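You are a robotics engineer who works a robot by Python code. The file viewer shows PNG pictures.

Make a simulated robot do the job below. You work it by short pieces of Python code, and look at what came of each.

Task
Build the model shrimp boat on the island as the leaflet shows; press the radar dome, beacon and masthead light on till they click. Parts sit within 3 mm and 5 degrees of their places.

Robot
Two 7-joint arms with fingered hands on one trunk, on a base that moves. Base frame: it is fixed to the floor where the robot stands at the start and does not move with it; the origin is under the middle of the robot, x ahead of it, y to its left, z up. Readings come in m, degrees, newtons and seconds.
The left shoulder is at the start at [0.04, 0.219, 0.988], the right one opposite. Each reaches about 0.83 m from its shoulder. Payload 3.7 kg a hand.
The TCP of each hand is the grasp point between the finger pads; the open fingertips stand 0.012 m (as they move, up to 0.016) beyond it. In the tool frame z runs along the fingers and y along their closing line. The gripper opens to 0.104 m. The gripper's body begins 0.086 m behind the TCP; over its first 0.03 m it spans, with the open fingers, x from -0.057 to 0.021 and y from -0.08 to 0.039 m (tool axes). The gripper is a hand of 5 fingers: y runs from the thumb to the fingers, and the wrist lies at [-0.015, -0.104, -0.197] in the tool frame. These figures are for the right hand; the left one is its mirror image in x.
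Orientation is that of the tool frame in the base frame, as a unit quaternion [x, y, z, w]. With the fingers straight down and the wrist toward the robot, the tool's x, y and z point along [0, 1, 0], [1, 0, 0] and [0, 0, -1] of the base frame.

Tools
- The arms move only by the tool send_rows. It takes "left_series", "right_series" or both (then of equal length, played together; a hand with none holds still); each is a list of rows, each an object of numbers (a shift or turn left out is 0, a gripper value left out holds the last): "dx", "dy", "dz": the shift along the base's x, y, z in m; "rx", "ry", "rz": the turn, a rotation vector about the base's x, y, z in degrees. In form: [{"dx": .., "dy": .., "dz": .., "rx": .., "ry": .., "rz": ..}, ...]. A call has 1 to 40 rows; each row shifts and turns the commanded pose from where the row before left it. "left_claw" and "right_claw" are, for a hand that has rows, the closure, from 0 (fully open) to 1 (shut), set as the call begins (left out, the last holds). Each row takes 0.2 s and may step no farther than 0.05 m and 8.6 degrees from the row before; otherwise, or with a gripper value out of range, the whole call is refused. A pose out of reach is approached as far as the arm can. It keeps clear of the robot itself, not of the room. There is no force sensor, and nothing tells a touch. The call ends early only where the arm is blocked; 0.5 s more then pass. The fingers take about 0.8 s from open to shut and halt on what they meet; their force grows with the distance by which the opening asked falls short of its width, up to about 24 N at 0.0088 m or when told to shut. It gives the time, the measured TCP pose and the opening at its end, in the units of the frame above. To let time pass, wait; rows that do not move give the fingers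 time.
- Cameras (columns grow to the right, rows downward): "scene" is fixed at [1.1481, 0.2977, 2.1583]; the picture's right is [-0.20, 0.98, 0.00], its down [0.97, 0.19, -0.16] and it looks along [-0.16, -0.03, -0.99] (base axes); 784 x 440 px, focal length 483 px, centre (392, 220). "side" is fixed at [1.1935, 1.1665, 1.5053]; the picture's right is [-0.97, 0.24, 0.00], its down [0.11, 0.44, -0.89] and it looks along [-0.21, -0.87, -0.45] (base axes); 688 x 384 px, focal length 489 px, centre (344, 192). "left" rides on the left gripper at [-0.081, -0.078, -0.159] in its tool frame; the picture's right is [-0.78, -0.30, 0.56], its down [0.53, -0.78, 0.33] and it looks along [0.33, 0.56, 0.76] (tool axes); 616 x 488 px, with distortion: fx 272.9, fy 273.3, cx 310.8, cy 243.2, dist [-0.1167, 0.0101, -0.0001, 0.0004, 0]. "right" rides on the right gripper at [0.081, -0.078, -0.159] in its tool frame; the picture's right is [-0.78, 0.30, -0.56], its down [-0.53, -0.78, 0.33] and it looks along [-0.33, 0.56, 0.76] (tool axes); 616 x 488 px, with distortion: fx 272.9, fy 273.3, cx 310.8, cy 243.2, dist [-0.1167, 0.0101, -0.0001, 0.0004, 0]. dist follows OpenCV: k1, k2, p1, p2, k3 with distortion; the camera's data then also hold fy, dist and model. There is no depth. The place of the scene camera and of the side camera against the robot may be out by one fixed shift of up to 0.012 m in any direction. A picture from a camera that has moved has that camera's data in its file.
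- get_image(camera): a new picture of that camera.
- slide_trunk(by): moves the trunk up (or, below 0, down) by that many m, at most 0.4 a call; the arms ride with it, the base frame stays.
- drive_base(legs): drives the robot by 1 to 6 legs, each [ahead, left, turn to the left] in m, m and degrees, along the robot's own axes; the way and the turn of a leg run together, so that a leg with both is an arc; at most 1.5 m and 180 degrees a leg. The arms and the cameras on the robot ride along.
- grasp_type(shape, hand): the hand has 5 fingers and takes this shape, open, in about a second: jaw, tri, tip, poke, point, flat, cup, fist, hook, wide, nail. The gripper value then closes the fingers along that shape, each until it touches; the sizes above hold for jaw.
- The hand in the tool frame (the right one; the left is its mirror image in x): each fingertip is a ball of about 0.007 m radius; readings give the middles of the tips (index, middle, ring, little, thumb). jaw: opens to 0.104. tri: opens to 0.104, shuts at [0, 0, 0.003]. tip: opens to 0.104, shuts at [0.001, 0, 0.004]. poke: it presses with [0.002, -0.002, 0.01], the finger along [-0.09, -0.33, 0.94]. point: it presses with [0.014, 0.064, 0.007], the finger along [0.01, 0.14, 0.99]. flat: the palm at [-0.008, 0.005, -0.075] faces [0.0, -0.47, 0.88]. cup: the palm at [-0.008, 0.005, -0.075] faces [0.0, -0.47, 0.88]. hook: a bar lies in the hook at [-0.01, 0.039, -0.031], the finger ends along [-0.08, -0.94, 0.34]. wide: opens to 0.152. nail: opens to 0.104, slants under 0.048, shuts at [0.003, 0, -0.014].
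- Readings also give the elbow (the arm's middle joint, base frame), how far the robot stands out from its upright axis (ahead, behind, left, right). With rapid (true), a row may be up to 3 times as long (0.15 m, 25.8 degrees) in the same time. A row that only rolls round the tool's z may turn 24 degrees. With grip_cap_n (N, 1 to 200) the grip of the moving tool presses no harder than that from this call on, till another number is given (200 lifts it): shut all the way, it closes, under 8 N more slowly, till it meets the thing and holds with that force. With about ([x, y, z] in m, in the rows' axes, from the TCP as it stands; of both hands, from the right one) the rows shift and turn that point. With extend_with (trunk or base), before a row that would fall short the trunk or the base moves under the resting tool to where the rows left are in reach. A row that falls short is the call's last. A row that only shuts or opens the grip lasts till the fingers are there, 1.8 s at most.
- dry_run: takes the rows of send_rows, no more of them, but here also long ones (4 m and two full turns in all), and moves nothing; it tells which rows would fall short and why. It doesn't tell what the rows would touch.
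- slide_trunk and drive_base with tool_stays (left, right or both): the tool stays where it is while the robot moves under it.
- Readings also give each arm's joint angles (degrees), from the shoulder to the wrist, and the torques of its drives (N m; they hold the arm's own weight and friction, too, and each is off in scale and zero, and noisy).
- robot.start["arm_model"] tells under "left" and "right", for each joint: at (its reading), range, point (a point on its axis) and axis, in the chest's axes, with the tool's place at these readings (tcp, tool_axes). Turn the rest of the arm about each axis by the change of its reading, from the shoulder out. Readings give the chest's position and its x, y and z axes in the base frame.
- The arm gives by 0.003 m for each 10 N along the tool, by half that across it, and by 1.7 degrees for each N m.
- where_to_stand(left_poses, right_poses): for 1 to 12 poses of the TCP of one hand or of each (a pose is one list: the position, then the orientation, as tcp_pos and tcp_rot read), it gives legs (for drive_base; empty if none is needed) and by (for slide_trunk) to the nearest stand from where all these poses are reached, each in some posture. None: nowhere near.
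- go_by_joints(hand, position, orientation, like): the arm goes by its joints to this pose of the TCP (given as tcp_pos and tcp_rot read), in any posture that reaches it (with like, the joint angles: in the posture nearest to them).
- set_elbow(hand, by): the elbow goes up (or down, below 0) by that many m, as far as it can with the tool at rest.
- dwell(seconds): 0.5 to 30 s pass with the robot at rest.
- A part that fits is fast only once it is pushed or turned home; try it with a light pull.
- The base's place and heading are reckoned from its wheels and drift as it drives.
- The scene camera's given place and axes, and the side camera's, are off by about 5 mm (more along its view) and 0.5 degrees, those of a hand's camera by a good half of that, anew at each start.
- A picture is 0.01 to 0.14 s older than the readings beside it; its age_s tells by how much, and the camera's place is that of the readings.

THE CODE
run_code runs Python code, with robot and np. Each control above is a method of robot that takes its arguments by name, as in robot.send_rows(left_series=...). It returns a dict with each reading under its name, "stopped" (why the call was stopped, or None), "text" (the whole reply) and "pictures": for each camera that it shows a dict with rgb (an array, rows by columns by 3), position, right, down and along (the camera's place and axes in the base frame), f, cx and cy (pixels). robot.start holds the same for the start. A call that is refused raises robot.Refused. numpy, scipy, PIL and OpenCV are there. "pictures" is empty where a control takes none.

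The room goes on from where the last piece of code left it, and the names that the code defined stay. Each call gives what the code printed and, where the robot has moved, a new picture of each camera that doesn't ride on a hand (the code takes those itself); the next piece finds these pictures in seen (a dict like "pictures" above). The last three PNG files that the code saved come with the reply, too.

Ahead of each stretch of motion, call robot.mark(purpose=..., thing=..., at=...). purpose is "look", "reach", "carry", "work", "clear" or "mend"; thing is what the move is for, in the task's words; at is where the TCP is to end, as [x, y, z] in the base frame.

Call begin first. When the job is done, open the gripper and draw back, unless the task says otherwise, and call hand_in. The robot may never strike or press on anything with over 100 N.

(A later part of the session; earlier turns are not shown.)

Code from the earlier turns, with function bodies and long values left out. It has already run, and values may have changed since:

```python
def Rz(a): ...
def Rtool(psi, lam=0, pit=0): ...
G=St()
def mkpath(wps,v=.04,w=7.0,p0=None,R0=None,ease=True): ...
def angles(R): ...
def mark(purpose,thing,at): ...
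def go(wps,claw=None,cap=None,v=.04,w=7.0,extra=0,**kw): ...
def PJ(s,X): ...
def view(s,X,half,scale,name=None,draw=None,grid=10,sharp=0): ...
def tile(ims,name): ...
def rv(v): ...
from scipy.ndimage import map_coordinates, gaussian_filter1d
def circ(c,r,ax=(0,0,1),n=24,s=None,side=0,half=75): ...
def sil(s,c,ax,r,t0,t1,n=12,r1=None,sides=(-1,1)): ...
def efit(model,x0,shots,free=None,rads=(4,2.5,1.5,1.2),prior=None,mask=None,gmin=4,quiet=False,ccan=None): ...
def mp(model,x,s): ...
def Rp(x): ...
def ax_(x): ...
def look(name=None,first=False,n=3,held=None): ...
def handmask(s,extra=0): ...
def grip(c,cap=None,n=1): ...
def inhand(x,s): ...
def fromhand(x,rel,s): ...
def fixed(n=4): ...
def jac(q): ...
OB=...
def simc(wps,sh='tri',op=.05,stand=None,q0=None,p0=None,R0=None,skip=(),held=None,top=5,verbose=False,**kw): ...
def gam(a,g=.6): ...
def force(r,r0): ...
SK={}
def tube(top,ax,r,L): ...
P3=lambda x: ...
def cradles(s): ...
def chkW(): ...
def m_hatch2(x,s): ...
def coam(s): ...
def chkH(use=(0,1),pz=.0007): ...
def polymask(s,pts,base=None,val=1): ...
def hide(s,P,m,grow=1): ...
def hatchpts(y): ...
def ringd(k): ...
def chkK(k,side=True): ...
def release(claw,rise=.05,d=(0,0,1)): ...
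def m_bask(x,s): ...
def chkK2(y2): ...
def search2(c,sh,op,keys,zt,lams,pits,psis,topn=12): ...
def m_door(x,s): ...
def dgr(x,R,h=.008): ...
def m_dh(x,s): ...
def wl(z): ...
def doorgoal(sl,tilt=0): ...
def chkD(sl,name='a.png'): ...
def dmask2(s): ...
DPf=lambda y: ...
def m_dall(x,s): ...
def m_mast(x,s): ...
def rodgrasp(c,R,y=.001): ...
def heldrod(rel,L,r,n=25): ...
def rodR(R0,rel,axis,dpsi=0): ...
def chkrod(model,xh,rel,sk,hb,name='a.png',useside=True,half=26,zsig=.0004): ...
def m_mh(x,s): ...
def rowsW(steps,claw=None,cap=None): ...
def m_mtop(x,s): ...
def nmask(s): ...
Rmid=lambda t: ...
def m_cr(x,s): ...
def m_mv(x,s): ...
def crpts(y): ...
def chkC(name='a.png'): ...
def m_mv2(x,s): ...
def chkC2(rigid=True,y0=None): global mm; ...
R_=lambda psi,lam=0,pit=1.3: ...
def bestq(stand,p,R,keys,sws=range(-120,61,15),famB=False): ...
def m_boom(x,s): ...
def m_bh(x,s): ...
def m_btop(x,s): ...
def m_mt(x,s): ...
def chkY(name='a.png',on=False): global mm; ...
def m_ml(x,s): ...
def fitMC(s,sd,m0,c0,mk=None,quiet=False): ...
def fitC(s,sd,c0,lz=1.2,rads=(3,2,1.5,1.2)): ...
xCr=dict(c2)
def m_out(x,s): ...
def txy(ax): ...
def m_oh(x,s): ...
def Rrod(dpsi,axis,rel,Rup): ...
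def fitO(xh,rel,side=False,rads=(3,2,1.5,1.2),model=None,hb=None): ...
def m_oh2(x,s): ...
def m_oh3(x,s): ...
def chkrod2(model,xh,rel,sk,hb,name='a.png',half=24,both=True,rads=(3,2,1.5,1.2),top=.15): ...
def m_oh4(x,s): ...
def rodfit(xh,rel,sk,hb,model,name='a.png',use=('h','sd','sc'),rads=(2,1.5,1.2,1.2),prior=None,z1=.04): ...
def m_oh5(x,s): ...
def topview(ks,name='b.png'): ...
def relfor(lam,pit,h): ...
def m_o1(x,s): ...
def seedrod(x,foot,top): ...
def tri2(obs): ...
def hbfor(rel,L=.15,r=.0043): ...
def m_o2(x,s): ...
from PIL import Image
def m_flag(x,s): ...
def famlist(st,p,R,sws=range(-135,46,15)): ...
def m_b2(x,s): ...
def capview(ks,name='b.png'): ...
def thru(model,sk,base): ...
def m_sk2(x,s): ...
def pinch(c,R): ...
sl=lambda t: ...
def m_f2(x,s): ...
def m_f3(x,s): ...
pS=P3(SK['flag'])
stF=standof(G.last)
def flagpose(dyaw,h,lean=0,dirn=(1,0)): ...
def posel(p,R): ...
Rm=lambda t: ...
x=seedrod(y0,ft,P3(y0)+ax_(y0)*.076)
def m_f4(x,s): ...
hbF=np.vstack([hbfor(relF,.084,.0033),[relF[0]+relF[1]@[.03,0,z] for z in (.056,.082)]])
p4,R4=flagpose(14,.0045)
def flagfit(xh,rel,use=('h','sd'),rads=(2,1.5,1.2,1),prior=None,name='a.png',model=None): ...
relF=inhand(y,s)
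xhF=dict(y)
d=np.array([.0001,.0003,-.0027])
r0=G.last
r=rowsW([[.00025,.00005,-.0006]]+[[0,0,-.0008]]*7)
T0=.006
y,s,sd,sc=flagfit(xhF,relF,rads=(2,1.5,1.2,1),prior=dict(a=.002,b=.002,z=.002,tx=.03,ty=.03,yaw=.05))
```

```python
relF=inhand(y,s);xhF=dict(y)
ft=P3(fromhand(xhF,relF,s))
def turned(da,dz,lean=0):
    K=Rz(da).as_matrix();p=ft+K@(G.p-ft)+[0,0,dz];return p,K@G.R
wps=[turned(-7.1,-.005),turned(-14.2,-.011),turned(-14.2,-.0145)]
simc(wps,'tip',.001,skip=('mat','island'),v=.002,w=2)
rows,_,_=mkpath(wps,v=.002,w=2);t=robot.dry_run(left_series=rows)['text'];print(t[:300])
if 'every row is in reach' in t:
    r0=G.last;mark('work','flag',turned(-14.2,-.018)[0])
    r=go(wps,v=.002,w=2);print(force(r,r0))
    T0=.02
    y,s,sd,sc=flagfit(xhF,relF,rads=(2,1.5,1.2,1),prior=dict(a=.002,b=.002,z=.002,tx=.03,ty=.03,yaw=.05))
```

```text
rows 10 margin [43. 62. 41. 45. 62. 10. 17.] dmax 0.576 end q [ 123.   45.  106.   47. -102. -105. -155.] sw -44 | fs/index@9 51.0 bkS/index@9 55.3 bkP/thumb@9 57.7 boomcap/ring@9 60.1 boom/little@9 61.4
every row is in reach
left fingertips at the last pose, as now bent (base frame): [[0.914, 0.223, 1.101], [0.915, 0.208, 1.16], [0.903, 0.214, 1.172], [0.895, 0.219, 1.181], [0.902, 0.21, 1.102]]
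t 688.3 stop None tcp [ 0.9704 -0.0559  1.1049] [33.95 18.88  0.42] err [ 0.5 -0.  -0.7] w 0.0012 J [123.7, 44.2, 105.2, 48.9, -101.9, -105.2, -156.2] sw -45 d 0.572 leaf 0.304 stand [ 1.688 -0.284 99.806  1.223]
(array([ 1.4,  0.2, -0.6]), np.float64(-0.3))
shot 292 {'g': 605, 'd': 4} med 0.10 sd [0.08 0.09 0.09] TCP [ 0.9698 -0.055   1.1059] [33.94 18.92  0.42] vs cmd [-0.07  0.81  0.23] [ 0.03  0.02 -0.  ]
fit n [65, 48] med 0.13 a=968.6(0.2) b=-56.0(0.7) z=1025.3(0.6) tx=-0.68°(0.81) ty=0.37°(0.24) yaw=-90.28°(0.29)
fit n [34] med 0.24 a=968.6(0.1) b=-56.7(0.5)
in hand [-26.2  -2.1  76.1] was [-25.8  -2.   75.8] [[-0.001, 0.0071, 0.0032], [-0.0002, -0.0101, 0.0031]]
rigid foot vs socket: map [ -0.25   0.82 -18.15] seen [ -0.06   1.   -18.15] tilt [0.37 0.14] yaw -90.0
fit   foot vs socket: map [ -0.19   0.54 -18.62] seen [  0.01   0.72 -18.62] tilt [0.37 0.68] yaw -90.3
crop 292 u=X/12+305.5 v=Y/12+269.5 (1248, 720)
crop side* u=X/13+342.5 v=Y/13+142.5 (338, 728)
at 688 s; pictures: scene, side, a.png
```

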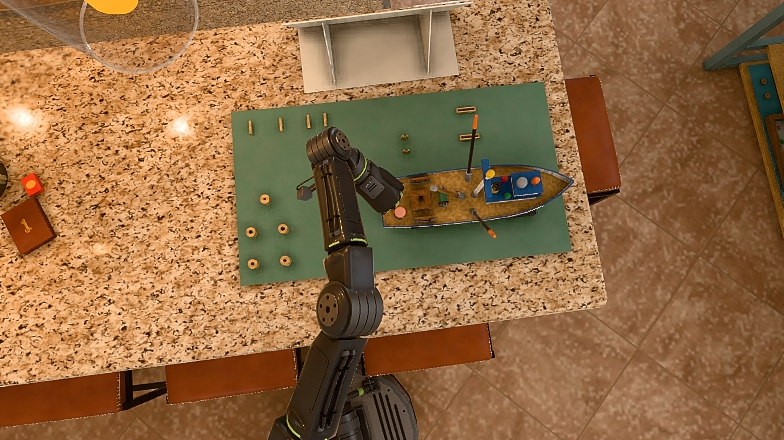

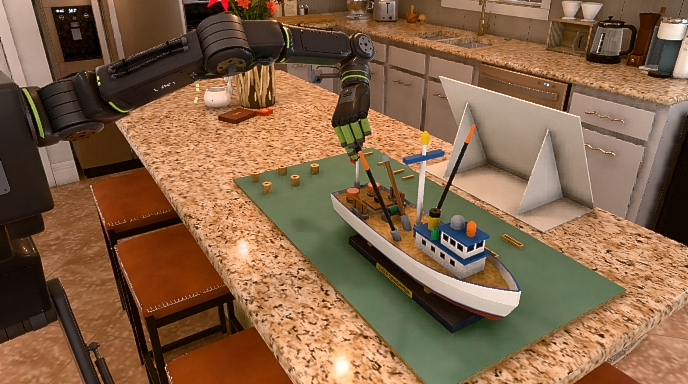

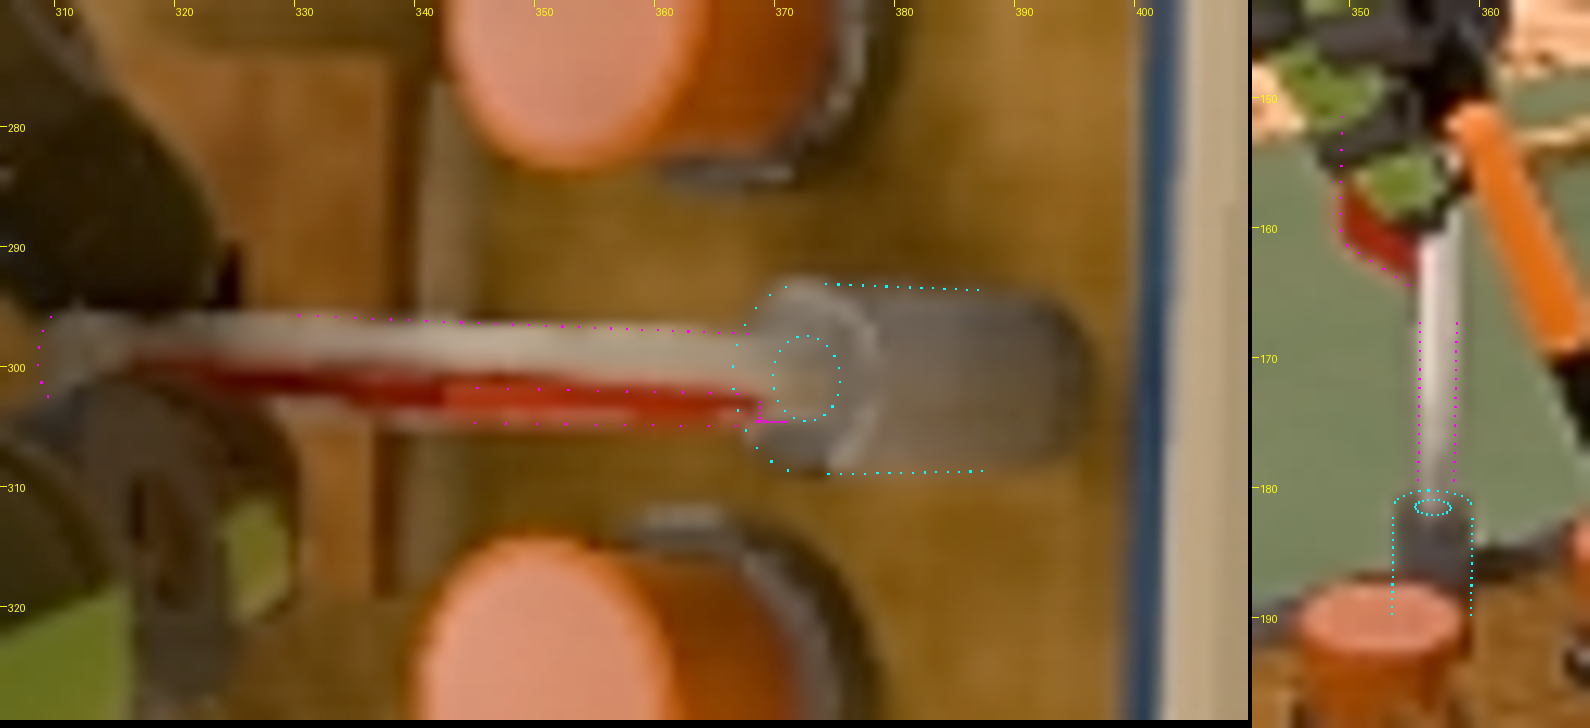

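```python
r0=G.last
r=rowsW([[-.0001,-.0003,-.0012]]*2+[[0,0,-.001]]*2);print(force(r,r0))
T0=.023
y,s,sd,sc=flagfit(xhF,relF,rads=(2,1.5,1.2,1),prior=dict(a=.002,b=.002,z=.002,tx=.03,ty=.03,yaw=.05))
```

```text
t 689.5 stop None tcp [ 0.9705 -0.0569  1.103 ] [33.94 19.02  0.49] err [ 0.9 -1.2  1.5] w 0.0001 J [123.4, 44.4, 105.4, 49.1, -101.7, -105.0, -156.7] sw -45 d 0.571 leaf 0.303 stand [ 1.688 -0.284 99.806  1.223]
(array([ 1. , -0.2, -3.1]), np.float64(-3.2))
shot 293 {'g': 463, 'd': 4} med 0.08 sd [0.09 0.1  0.1 ] TCP [ 0.9696 -0.0564  1.1025] [33.95 18.96  0.47] vs cmd [-0.03 -0.74  1.02] [ 0.06 -0.03  0.01]
fit n [68, 50] med 0.13 a=968.2(0.2) b=-56.2(0.8) z=1023.4(0.6) tx=-0.72°(0.94) ty=0.67°(0.20) yaw=-90.36°(0.24)
fit n [32] med 0.17 a=968.8(0.1) b=-56.2(0.5)
in hand [-24.8  -1.7  75.1] was [-25.8  -2.   75.8] [[-0.0022, 0.0074, 0.0054], [-0.0006, -0.0085, 0.0025]]
rigid foot vs socket: map [ -0.45  -0.43 -21.53] seen [ -0.44  -0.76 -21.53] tilt [0.34 0.08] yaw -90.0
fit   foot vs socket: map [ -0.62   0.31 -20.55] seen [ -0.61  -0.01 -20.55] tilt [0.67 0.72] yaw -90.4
crop 293 u=X/12+302.5 v=Y/12+269.5 (1248, 720)
crop side* u=X/13+342.5 v=Y/13+142.5 (338, 728)
at 689 s; pictures: scene, side, a.png
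```

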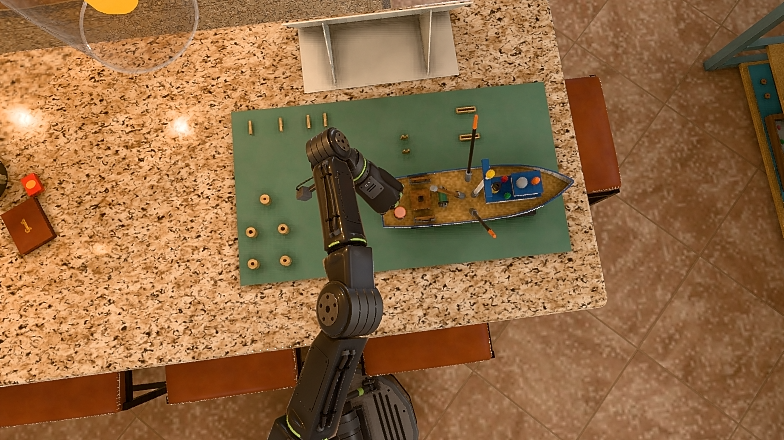

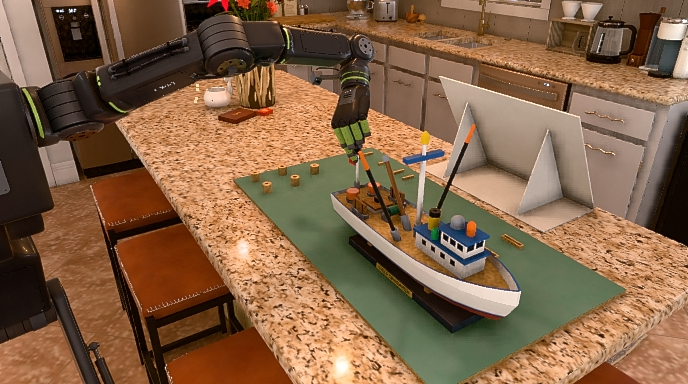

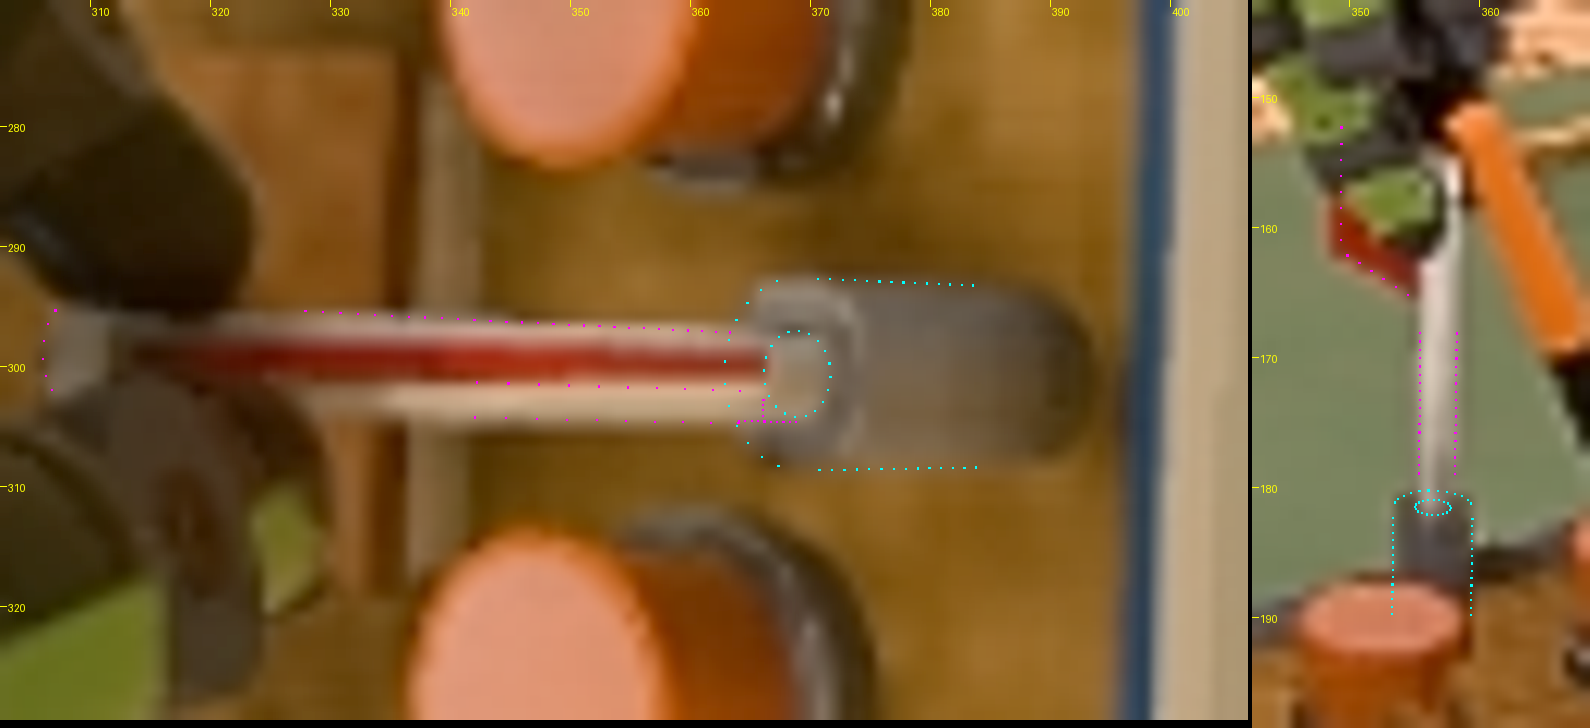

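```python
x=dict(y);x['yaw']=np.radians(-86)
y=efit(m_f3,x,[s,sd],['a','b','z','tx','ty','yaw'],rads=(1.5,1.2,1),prior=dict(a=.001,b=.001,z=.001,tx=.02,ty=.02))
tile([gam(view(s,P3(y)+ax_(y)*.045,(45,16),14,draw=[mp(m_f3,y,s)]),.8)],'a.png')
ft=P3(y)+ax_(y)*.076
for ln in (0,2,3):
    p,R=turned(-90-np.degrees(y['yaw']),.0008);K=rv([0,np.radians(ln),0]);p=ft+K@(p-ft);R=K@R
    simc([(p,R)],'tip',.001,skip=('mat','island'),v=.002,w=1.5)
    rows,_,_=mkpath([(p,R)],v=.002,w=1.5);print(ln,robot.dry_run(left_series=rows)['text'][:150])
```

```text
fit n [86, 50] med 0.12 a=968.2(0.2) b=-56.2(0.6) z=1023.8(0.4) tx=-0.33°(0.59) ty=0.53°(0.24) yaw=-85.75°(0.25)
crop 293 u=X/14+301.5 v=Y/14+283.5 (1260, 448)
rows 4 margin [47. 69. 40. 40. 61.  7. 15.] dmax 0.583 end q [ 122.   47.  107.   42. -103. -108. -157.] sw -45 | fs/index@0 47.9 bkS/index@0 52.5 bkP/thumb@0 54.9 boomcap/little@3 59.6 boom/little@3 60.8
0 every row is in reach
left fingertips at the last pose, as now bent (base frame): [[0.915, 0.222, 1.096], [0.913, 0.207, 1.156], [0.903, 0.214, 1.168]
rows 5 margin [47. 68. 41. 44. 61.  9. 13.] dmax 0.577 end q [ 122.   45.  106.   46. -103. -106. -159.] sw -46 | fs/index@0 47.9 bkS/index@0 52.4 bkP/thumb@0 54.9 boomcap/little@4 59.6 boom/little@4 60.7
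2 every row is in reach
left fingertips at the last pose, as now bent (base frame): [[0.915, 0.222, 1.096], [0.915, 0.207, 1.156], [0.905, 0.215, 1.168]
rows 5 margin [47. 67. 41. 45. 61. 10. 11.] dmax 0.575 end q [ 123.   44.  105.   48. -103. -105. -161.] sw -46 | fs/index@0 47.8 bkS/index@0 52.4 bkP/thumb@0 54.9 boomcap/little@4 59.5 boom/little@4 60.7
3 every row is in reach
left fingertips at the last pose, as now bent (base frame): [[0.915, 0.222, 1.096], [0.916, 0.208, 1.156], [0.906, 0.215, 1.169]
at 689 s; pictures: scene, side, a.png
```

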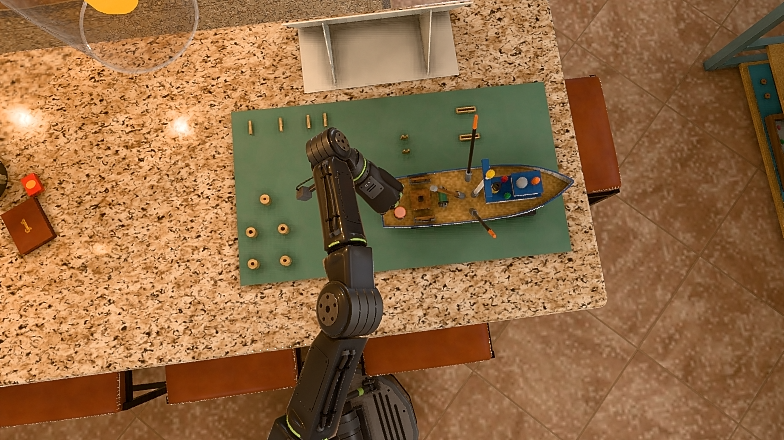

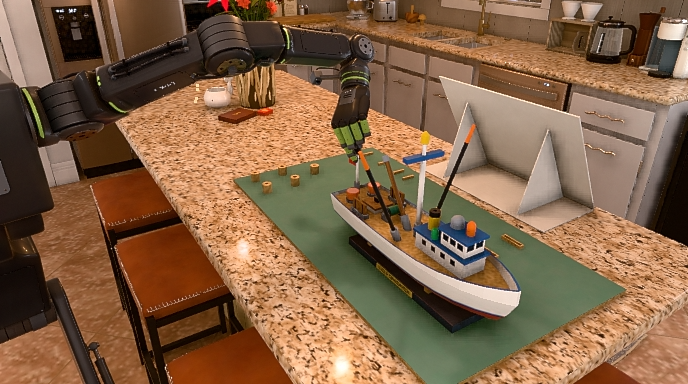

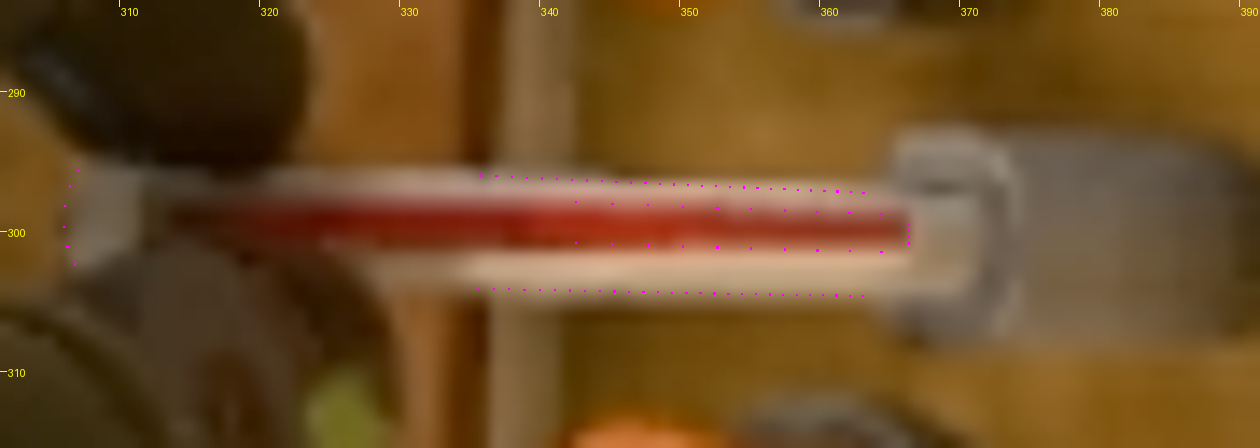

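```python
relF=inhand(y,s);xhF=dict(y)
p,R=turned(-3.2,.0008);K=rv([0,np.radians(1.5),0]);p=ft+K@(p-ft);R=K@R
r=go([(p,R)],v=.002,w=1.3)
def yawfit(x0,name='a.png',yaws=(-95,-92,-89,-86),held=True,model=m_f3):
    s=look(held=hbF if held else None);sc,sd=fixed(8);best=None
    x=dict(x0);x=efit(lambda x,s:sil(s,P3(x),ax_(x),x['r'],.026,.056,24)+([circ(P3(x)+ax_(x)*x['L'],x['r'],ax_(x),12,s,-1,50)] if 'dist' in s else []),x,[s,sd],['a','b','z','tx','ty'],rads=(2,1.2),prior=dict(a=.0004,b=.0004,z=.001,tx=.02,ty=.02),quiet=True)
    # cloth's outer edge from redness
    M=Rp(x);rr=s['rgb'].astype(float);red=(rr[...,0]-2*rr[...,1])/(rr.sum(-1)+30);ys=np.arange(-110,-70,.25);sc_=[]
    for yw in ys:
        k=dict(x,yaw=np.radians(yw));M=Rp(k);P=np.array([P3(k)+M@[a,n,z] for a in (.022,.025,.028) for n in (-.0007,0,.0007) for z in np.linspace(.059,.079,8)]);u=PJ(s,P);sc_.append(map_coordinates(red,[u[:,1],u[:,0]],order=1).mean())
    x['yaw']=np.radians(ys[int(np.argmax(sc_))]);print('red yaw',np.degrees(x['yaw']))
    y=efit(model,x,[s,sd],['a','b','z','tx','ty','yaw'],rads=(1.2,1),prior=dict(a=.0005,b=.0005,z=.001,tx=.02,ty=.02))
    print('foot',np.round((P3(y)-pS)*1e3,1),'yaw %.1f'%np.degrees(y['yaw']),G.last['left_fingertips'][::4])
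    tile([gam(view(s,P3(y)+ax_(y)*.05,(45,22),13,draw=[mp(model,y,s)]),.8),gam(view(sd,pS+[0,0,.035],(13,22),13,draw=[mp(model,y,sd)]),.9)],name);return y,s,sd,sc
y,s,sd,sc=yawfit(xhF)
```

```text
t 690.6 stop None tcp [ 0.9702 -0.057   1.1029] [30.95 19.81 -0.57] err [ 0.6 -0.6 -0.4] w 0.0001 J [123.0, 44.4, 105.2, 48.5, -102.3, -105.7, -159.4] sw -46 d 0.573 leaf 0.303 stand [ 1.688 -0.284 99.809  1.223]
shot 294 {'g': 448, 'd': 4} med 0.07 sd [0.1 0.1 0.1] TCP [ 0.9693 -0.0565  1.1024] [31.   19.72 -0.68] vs cmd [-0.35 -0.1  -0.85] [ 0.07 -0.12  0.25]
red yaw -78.75
fit n [80, 50] med 0.10 a=968.5(0.2) b=-55.9(0.6) z=1024.4(0.5) tx=0.30°(0.63) ty=-0.46°(0.30) yaw=-79.51°(0.33)
foot [ -0.3   0.6 -19.6] yaw -79.5 [[-0.0012, 0.0087, 0.0043], [-0.0012, -0.0093, 0.0032]]
crop 294 u=X/13+296.5 v=Y/13+276.5 (1170, 572)
crop side* u=X/13+342.5 v=Y/13+143.5 (338, 572)
at 691 s; pictures: scene, side, a.png
```

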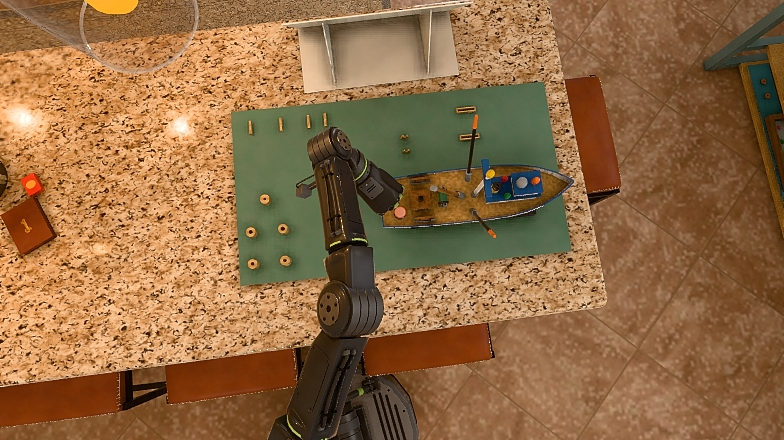

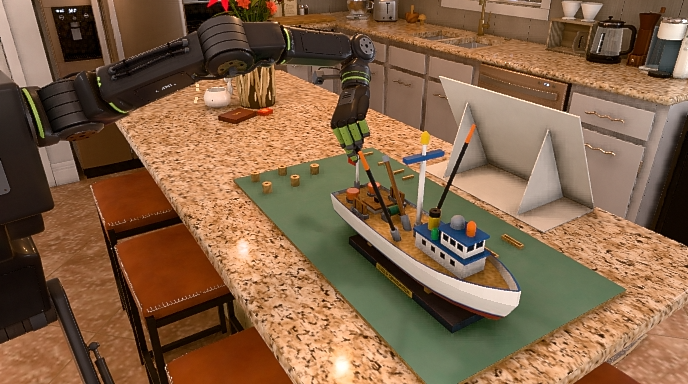

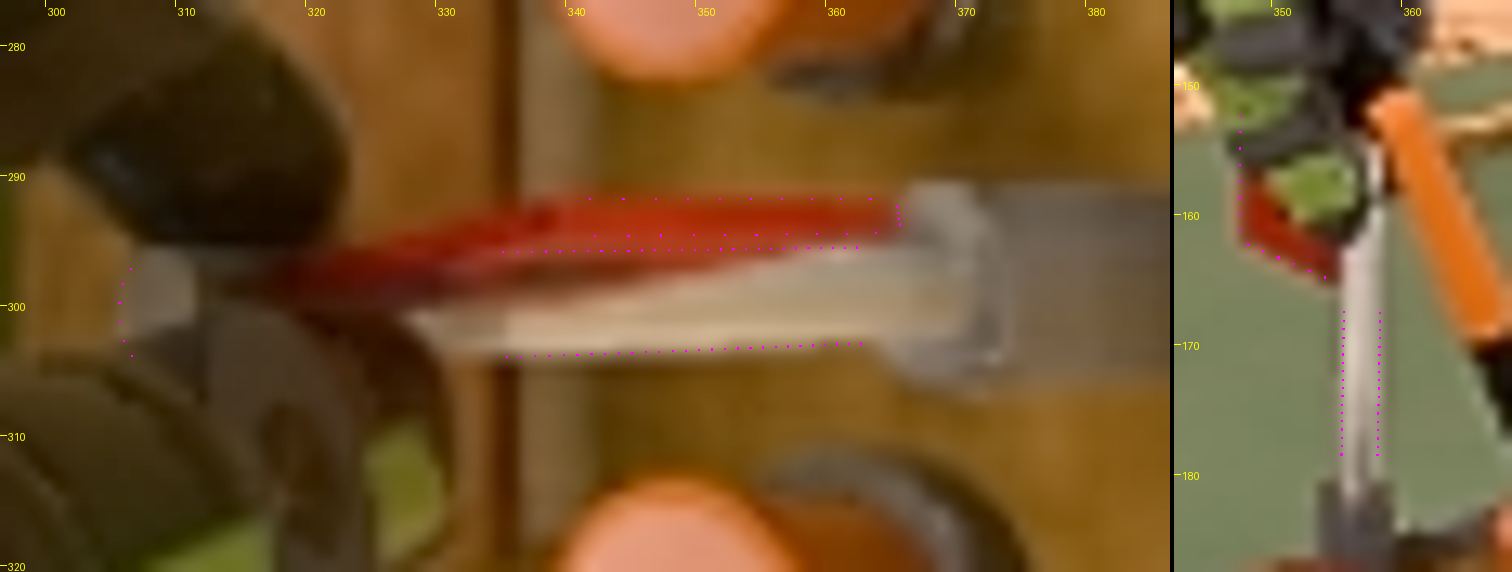

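```python
mark('clear','flag',G.p)
r=grip(.55,200,n=2)
y,s,sd,sc=yawfit(y,held=False,model=m_flag)
```

```text
t 692.5 stop None tcp [ 0.9702 -0.0569  1.1026] [30.95 19.81 -0.57] err [ 0.9 -0.4  0.2] w 0.0463 J [123.0, 44.3, 105.2, 48.5, -102.3, -105.6, -159.5] sw -46 d 0.573 leaf 0.303 stand [ 1.688 -0.284 99.812  1.223]
tips [[-0.0003, 0.0301, 0.0038], [0.0086, -0.0031, -0.047], [0.0242, -0.0068, -0.0549], [0.0368, -0.008, -0.0627], [0.0001, -0.0316, 0.0036]]
shot 295 {'g': 458, 'd': 4} med 0.07 sd [0.09 0.1  0.1 ] TCP [ 0.9692 -0.0563  1.1021] [30.99 19.72 -0.7 ] vs cmd [-0.05  0.15 -0.29] [-0.01  0.02 -0.01]
red yaw -79.75
fit n [54, 54] med 0.13 a=968.5(0.2) b=-57.9(0.4) z=1023.8(0.3) tx=-0.03°(0.43) ty=0.44°(0.22) yaw=-80.27°(0.30)
foot [ -0.3  -1.4 -20.2] yaw -80.3 [[-0.0003, 0.0301, 0.0038], [0.0001, -0.0316, 0.0036]]
crop 295 u=X/13+298.5 v=Y/13+275.5 (1170, 572)
crop side* u=X/13+342.5 v=Y/13+143.5 (338, 572)
at 693 s; pictures: scene, side, a.png
```

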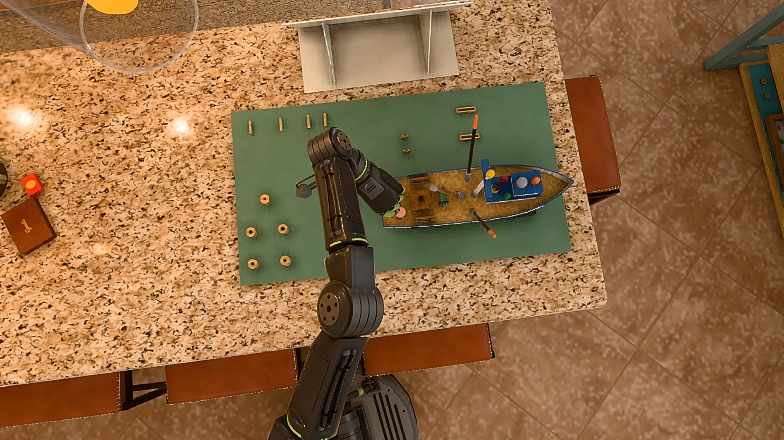

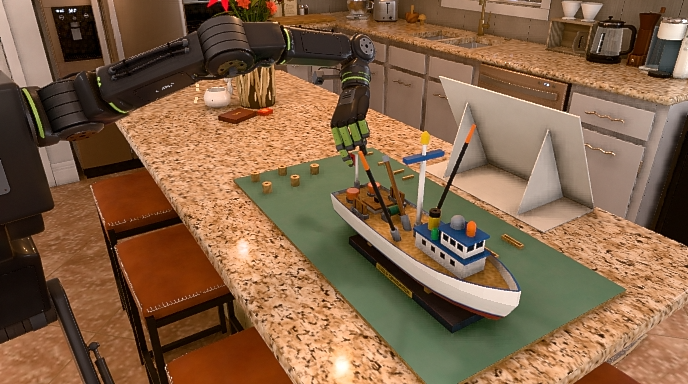

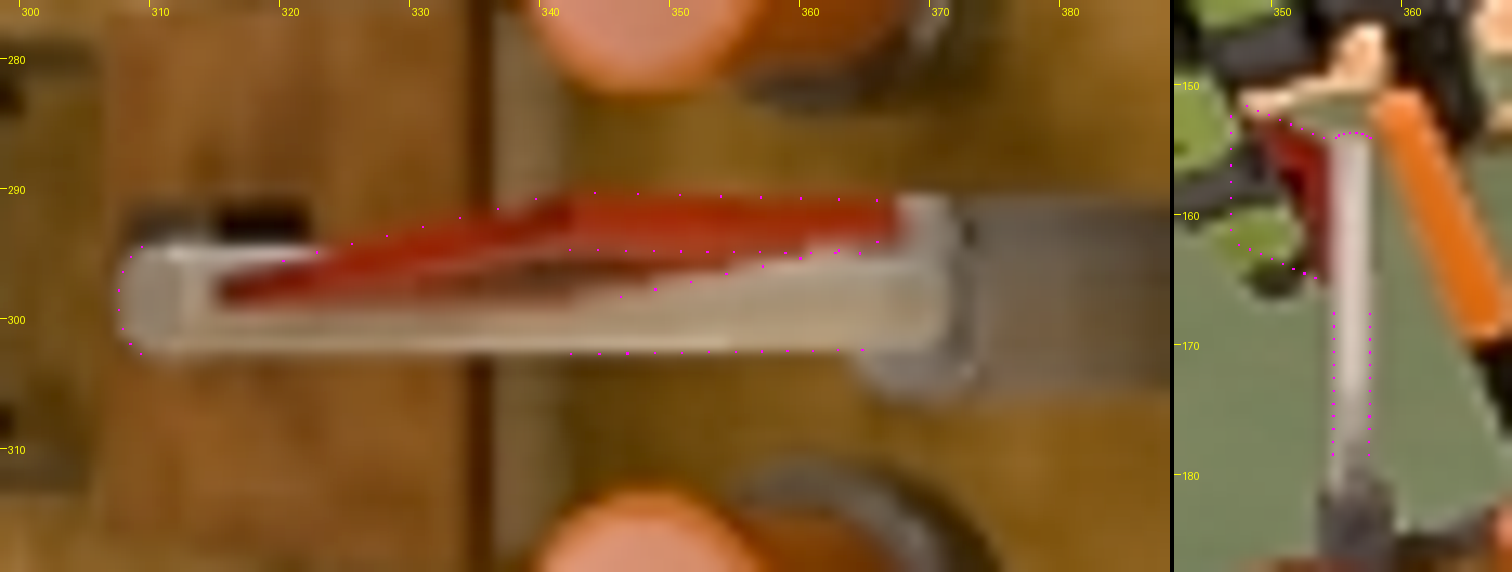

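```python
yF=dict(y);TI=np.array([-.0003,.0301,.0038])
def setflag(y):
    M=Rp(y);c=P3(y)+M@[.016,0,.069];OB['flag']=tube(P3(y)+ax_(y)*.0837,ax_(y),.003,.06);OB['cloth']=('box',c,M,np.array([.013,.001,.0123]))
setflag(yF)
def idx(a,b,psi,z=1.096):
    R=Rtool(psi,20,0);return np.array([a,b,z])-R@TI,R
print(G.p+G.R@TI)
wps=[idx(.994,-.060,43,1.098),idx(.9835,-.0785,56)]
q_,p_,R__=simc(wps,'tip',.0463,skip=('mat','island'),v=.01,w=5)
simc([idx(.976,-.0785,56)],'tip',.0463,skip=('mat','island'),v=.003,q0=q_,p0=p_,R0=R__)
mark('mend','flag',idx(.976,-.0785,56)[0])
r=go(wps,v=.01,w=5)
y,s,sd,sc=yawfit(yF,held=False,model=m_flag);print('index',G.p+G.R@np.array(G.last['left_fingertips'][0]))
```

```text
[ 0.9945 -0.04    1.0981]
rows 7 margin [42. 62. 42. 47. 62. 10. 13.] dmax 0.571 end q [ 128.   39.   98.   71.  -96.  -95. -155.] sw -47 | cloth/index@6 2.5 flag/index@5 13.6 fs/index@6 48.5 bkS/index@0 49.5 bkP/thumb@0 57.8
rows 4 margin [42. 62. 49. 66. 68. 20. 17.] dmax 0.528 end q [ 128.   40.   98.   68.  -96.  -95. -154.] sw -46 | cloth/index@3 -4.9 flag/index@3 11.2 fs/index@3 47.4 bkS/index@0 58.3 hull/index@0 63.1
t 694.3 stop None tcp [ 0.9674 -0.1059  1.0995] [55.87 19.81 -0.06] err [-0.1 -1.9 -0.2] w 0.0463 J [129.5, 38.2, 98.0, 71.8, -96.8, -94.5, -155.7] sw -46 d 0.518 leaf 0.343 stand [ 1.688 -0.284 99.814  1.223]
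shot 296 {'g': 680, 'd': 0} med 0.10 sd [0.18 0.05 0.14] TCP [ 0.9677 -0.1049  1.0991] [55.83 19.77  0.03] vs cmd [ 0.14 -0.91 -0.56] [-0.1  -0.21 -0.17]
red yaw -80.25
fit n [48, 55] med 0.15 a=969.0(0.3) b=-57.1(0.8) z=1023.7(0.4) tx=0.97°(0.90) ty=0.25°(0.33) yaw=-80.55°(0.41)
foot [  0.2  -0.5 -20.3] yaw -80.5 [[-0.0003, 0.0301, 0.0038], [0.0001, -0.0316, 0.0036]]
crop 296 u=X/13+262.5 v=Y/13+250.5 (1170, 572)
crop side* u=X/13+342.5 v=Y/13+143.5 (338, 572)
index [ 0.9837 -0.0795  1.0955]
at 694 s; pictures: scene, side, a.png
```

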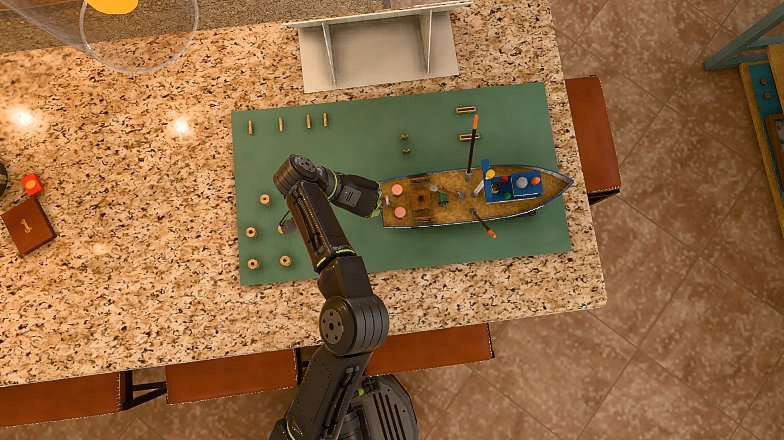

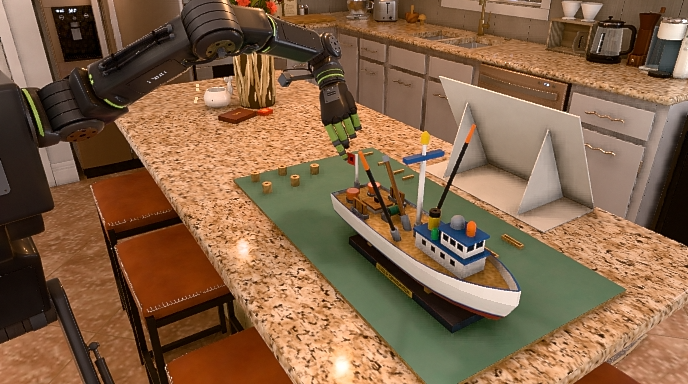

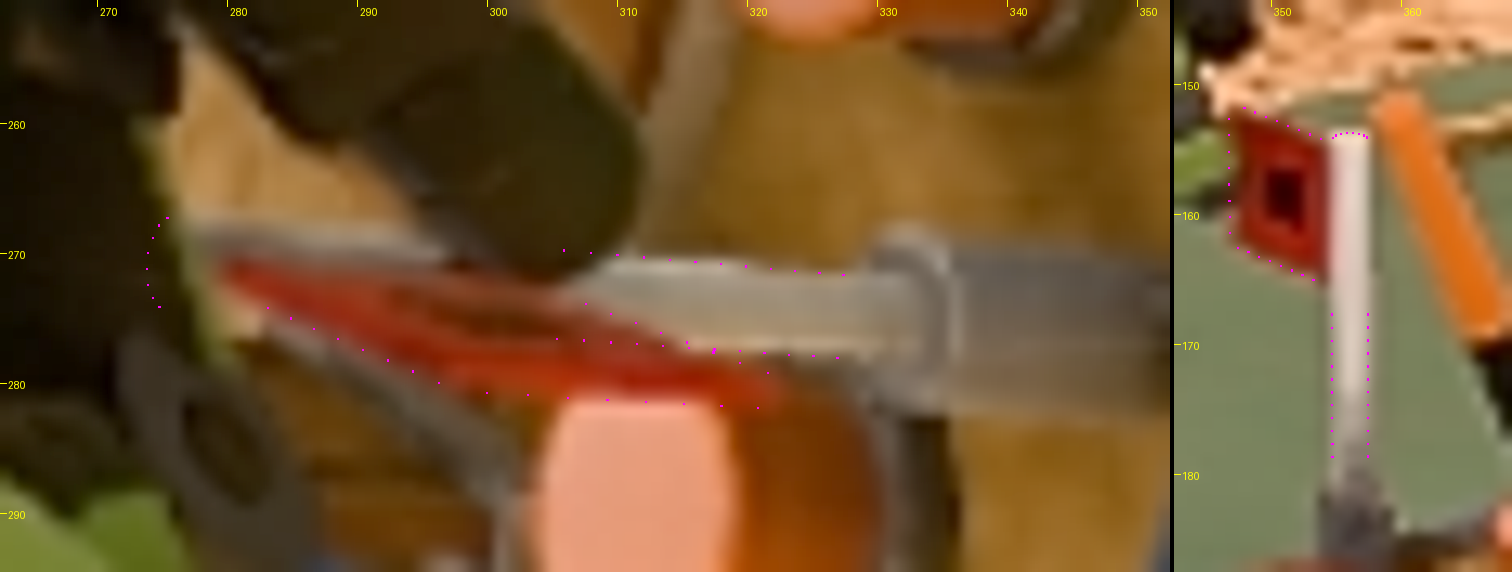

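```python
r=rowsW([[-.0012,0,0]]*3+[[-.0008,0,0]]*3)
y,s,sd,sc=yawfit(y,held=False,model=m_flag);print('index',G.p+G.R@np.array(G.last['left_fingertips'][0]))
```

```text
t 695.5 stop None tcp [ 0.9631 -0.1049  1.0981] [55.99 19.68 -0.02] err [ 1.4 -0.  -1. ] w 0.0463 J [129.3, 39.2, 98.1, 69.9, -96.7, -94.7, -154.9] sw -46 d 0.523 leaf 0.338 stand [ 1.688 -0.284 99.811  1.223]
shot 297 {'g': 708, 'd': 0} med 0.09 sd [0.18 0.05 0.14] TCP [ 0.9624 -0.1048  1.0991] [55.79 19.77  0.  ] vs cmd [ 0.73  0.09 -0.02] [-0.03  0.01 -0.04]
red yaw -83.5
fit n [51, 56] med 0.11 a=969.2(0.2) b=-57.2(0.4) z=1023.4(0.3) tx=0.97°(0.43) ty=-0.31°(0.24) yaw=-83.38°(0.40)
foot [  0.4  -0.6 -20.6] yaw -83.4 [[-0.0003, 0.0301, 0.0038], [0.0001, -0.0316, 0.0036]]
crop 297 u=X/13+263.5 v=Y/13+245.5 (1170, 572)
crop side* u=X/13+342.5 v=Y/13+143.5 (338, 572)
index [ 0.9785 -0.0794  1.0954]
at 696 s; pictures: scene, side, a.png
```

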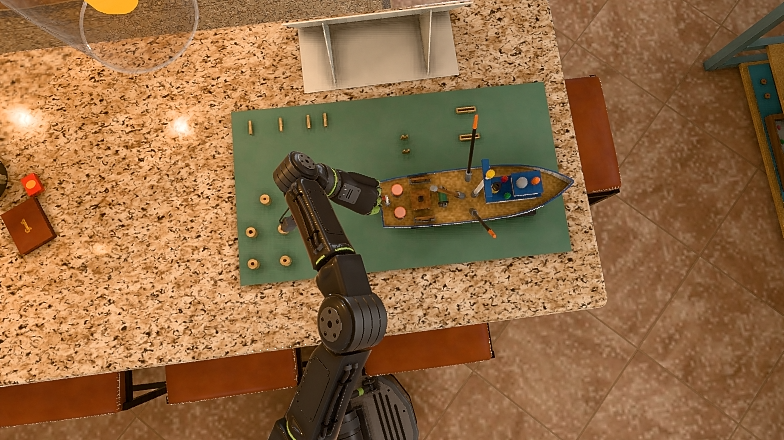

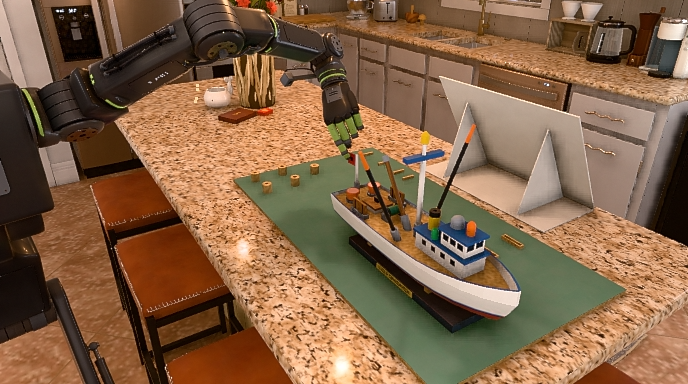

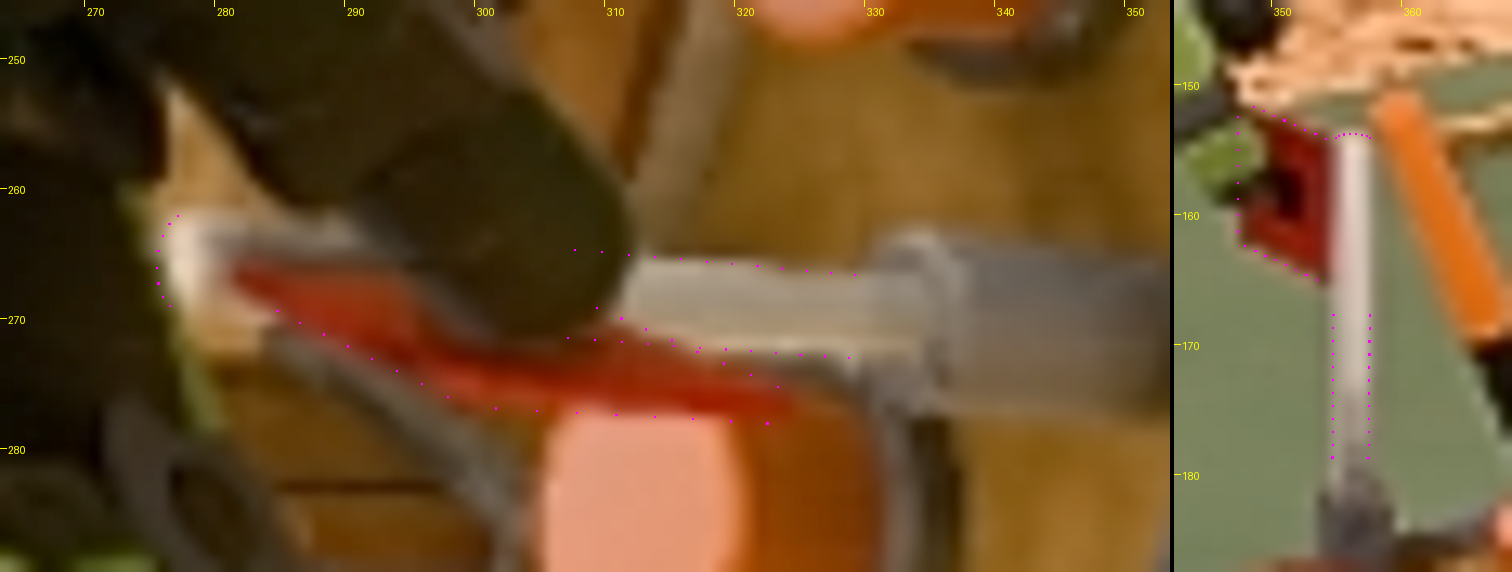

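```python
r=rowsW([[-.0007,0,0]]*3+[[-.0005,0,0]])
y,s,sd,sc=yawfit(y,held=False,model=m_flag);print('index',G.p+G.R@np.array(G.last['left_fingertips'][0]))
```

```text
t 696.7 stop None tcp [ 0.9605 -0.1046  1.1   ] [55.86 19.81 -0.06] err [0.8 0.2 0.9] w 0.0463 J [129.1, 39.8, 98.2, 68.6, -96.6, -94.8, -154.2] sw -46 d 0.527 leaf 0.334 stand [ 1.688 -0.284 99.805  1.223]
shot 298 {'g': 497, 'd': 0} med 0.10 sd [0.24 0.09 0.2 ] TCP [ 0.959  -0.1043  1.0997] [55.79 19.81 -0.02] vs cmd [-0.8   0.58  0.6 ] [ 0.01  0.05 -0.01]
red yaw -88.25
fit n [50, 55] med 0.14 a=968.8(0.3) b=-56.9(0.4) z=1023.6(0.2) tx=0.26°(0.45) ty=-1.04°(0.29) yaw=-88.46°(0.40)
foot [  0.   -0.4 -20.4] yaw -88.5 [[-0.0003, 0.0301, 0.0038], [0.0001, -0.0316, 0.0036]]
crop 298 u=X/13+264.5 v=Y/13+242.5 (1170, 572)
crop side* u=X/13+342.5 v=Y/13+143.5 (338, 572)
index [ 0.9751 -0.0788  1.096 ]
at 697 s; pictures: scene, side, a.png
```

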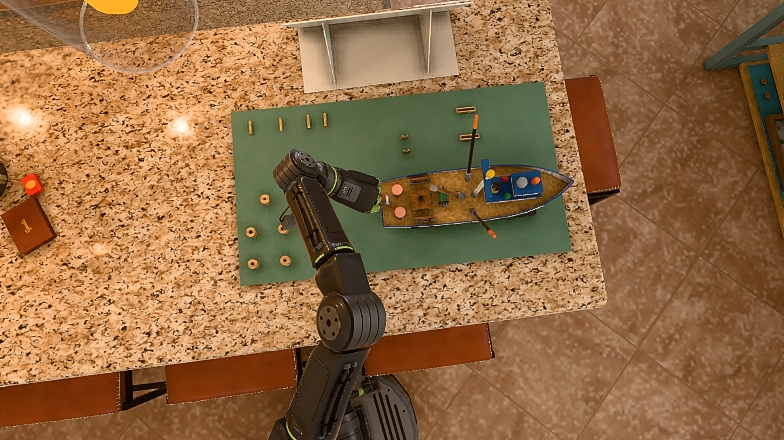

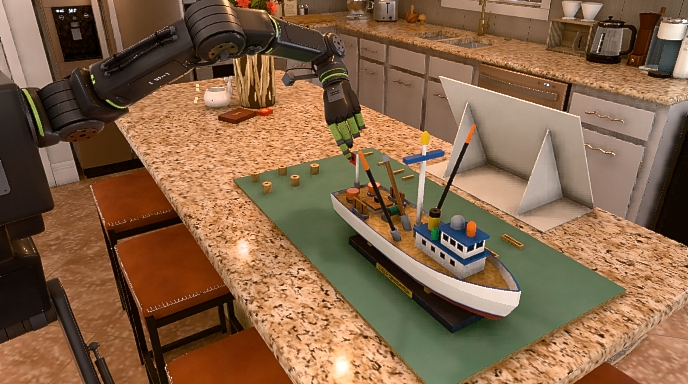

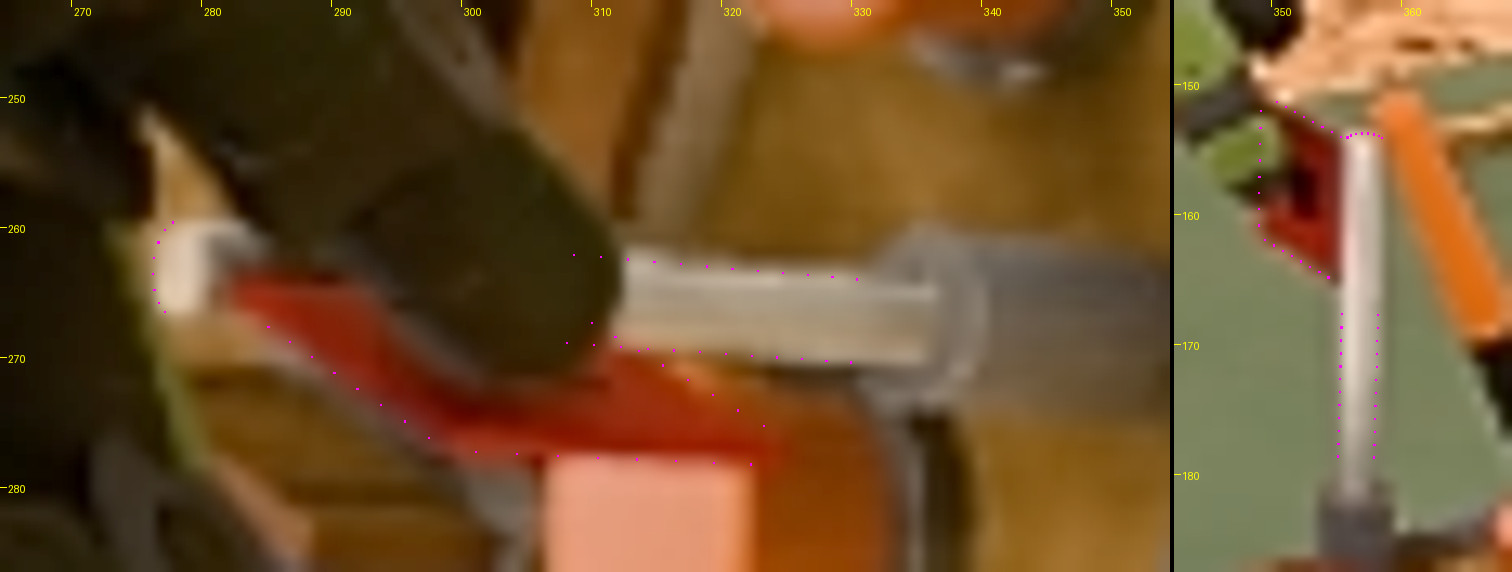

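```python
yF=dict(y);setflag(yF)
pE=np.array([1.02,-.17,1.20]);RE=Rtool(80,18,3)
wps=[(G.p+[.004,-.001,0],G.R),(G.p+[.014,-.012,.01],G.R),(G.p+[.03,-.04,.06],Rtool(66,19,1)),(pE,RE)]
simc(wps,'tip',.0463,skip=('mat','island'),v=.02,w=6)
mark('clear','flag',pE)
r=rowsW([[.001,0,0],[.003,-.001,0]])
r=go(wps[1:],v=.03,w=6)
y,s,sd,sc=yawfit(yF,held=False,model=m_flag)
y2=efit(m_flag,y,[s,sd,sc],['a','b','z','tx','ty','yaw'],rads=(1.2,1),prior=dict(a=.0005,b=.0005,z=.001,tx=.02,ty=.02))
Image.fromarray(s['rgb']).resize((1232,976),Image.BICUBIC).save('b.png')
print(xCr)
```

```text
rows 8 margin [30. 48. 49. 52. 67. 18. 16.] dmax 0.522 end q [ 140.   25.   80.   92.  -96.  -97. -145.] sw -48 | cloth/index@0 2.7 flag/index@0 15.9 fs/index@0 49.2 bkS/index@0 60.8 hull/index@0 64.1
t 697.4 stop None tcp [ 0.9637 -0.106   1.0992] [55.85 19.81 -0.06] err [ 0.7 -0.8 -0.5] w 0.0463 J [129.2, 39.0, 98.0, 70.3, -96.5, -94.8, -155.2] sw -46 d 0.522 leaf 0.339 stand [ 1.688 -0.284 99.8    1.223]
t 699.1 stop None tcp [ 1.0211 -0.1708  1.199 ] [79.19 17.95  2.86] err [ 1.1 -0.8 -1. ] w 0.0463 J [140.9, 24.2, 79.8, 93.2, -97.1, -96.3, -144.9] sw -47 d 0.448 leaf 0.464 stand [ 1.688 -0.284 99.8    1.223]
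shot 299 {'g': 580, 'd': 0} med 0.10 sd [0.29 0.08 0.16] TCP [ 1.0202 -0.1708  1.1989] [79.13 18.    2.87] vs cmd [ 0.17 -0.83 -1.05] [ 0.01 -0.03  0.06]
red yaw -87.25
fit n [55, 56] med 0.15 a=969.0(0.3) b=-56.5(0.5) z=1023.6(0.3) tx=0.86°(0.49) ty=-1.31°(0.38) yaw=-89.09°(0.59)
foot [  0.2   0.1 -20.4] yaw -89.1 [[-0.0003, 0.0301, 0.0038], [0.0001, -0.0316, 0.0036]]
crop 299 u=X/13+289.5 v=Y/13+242.5 (1170, 572)
crop side* u=X/13+342.5 v=Y/13+143.5 (338, 572)
fit n [55, 56, 56] med 0.13 a=969.1(0.3) b=-56.3(0.3) z=1023.7(0.3) tx=1.14°(0.35) ty=-1.30°(0.32) yaw=-89.26°(0.57)
{'a': 0.9687623132608295, 'b': 0.15186807151560353, 'z': 1.1811707893092533, 'yaw': -3.191506031954626, 'tx': 0.03656575725116871, 'ty': -0.0017466296877649713, 'L': 0.08, 'W': 0.014, 'H': 0.008, 'h1': 0, 'hr': 0.004, 'bot': 1}
at 699 s; pictures: scene, side, a.png, b.png
```

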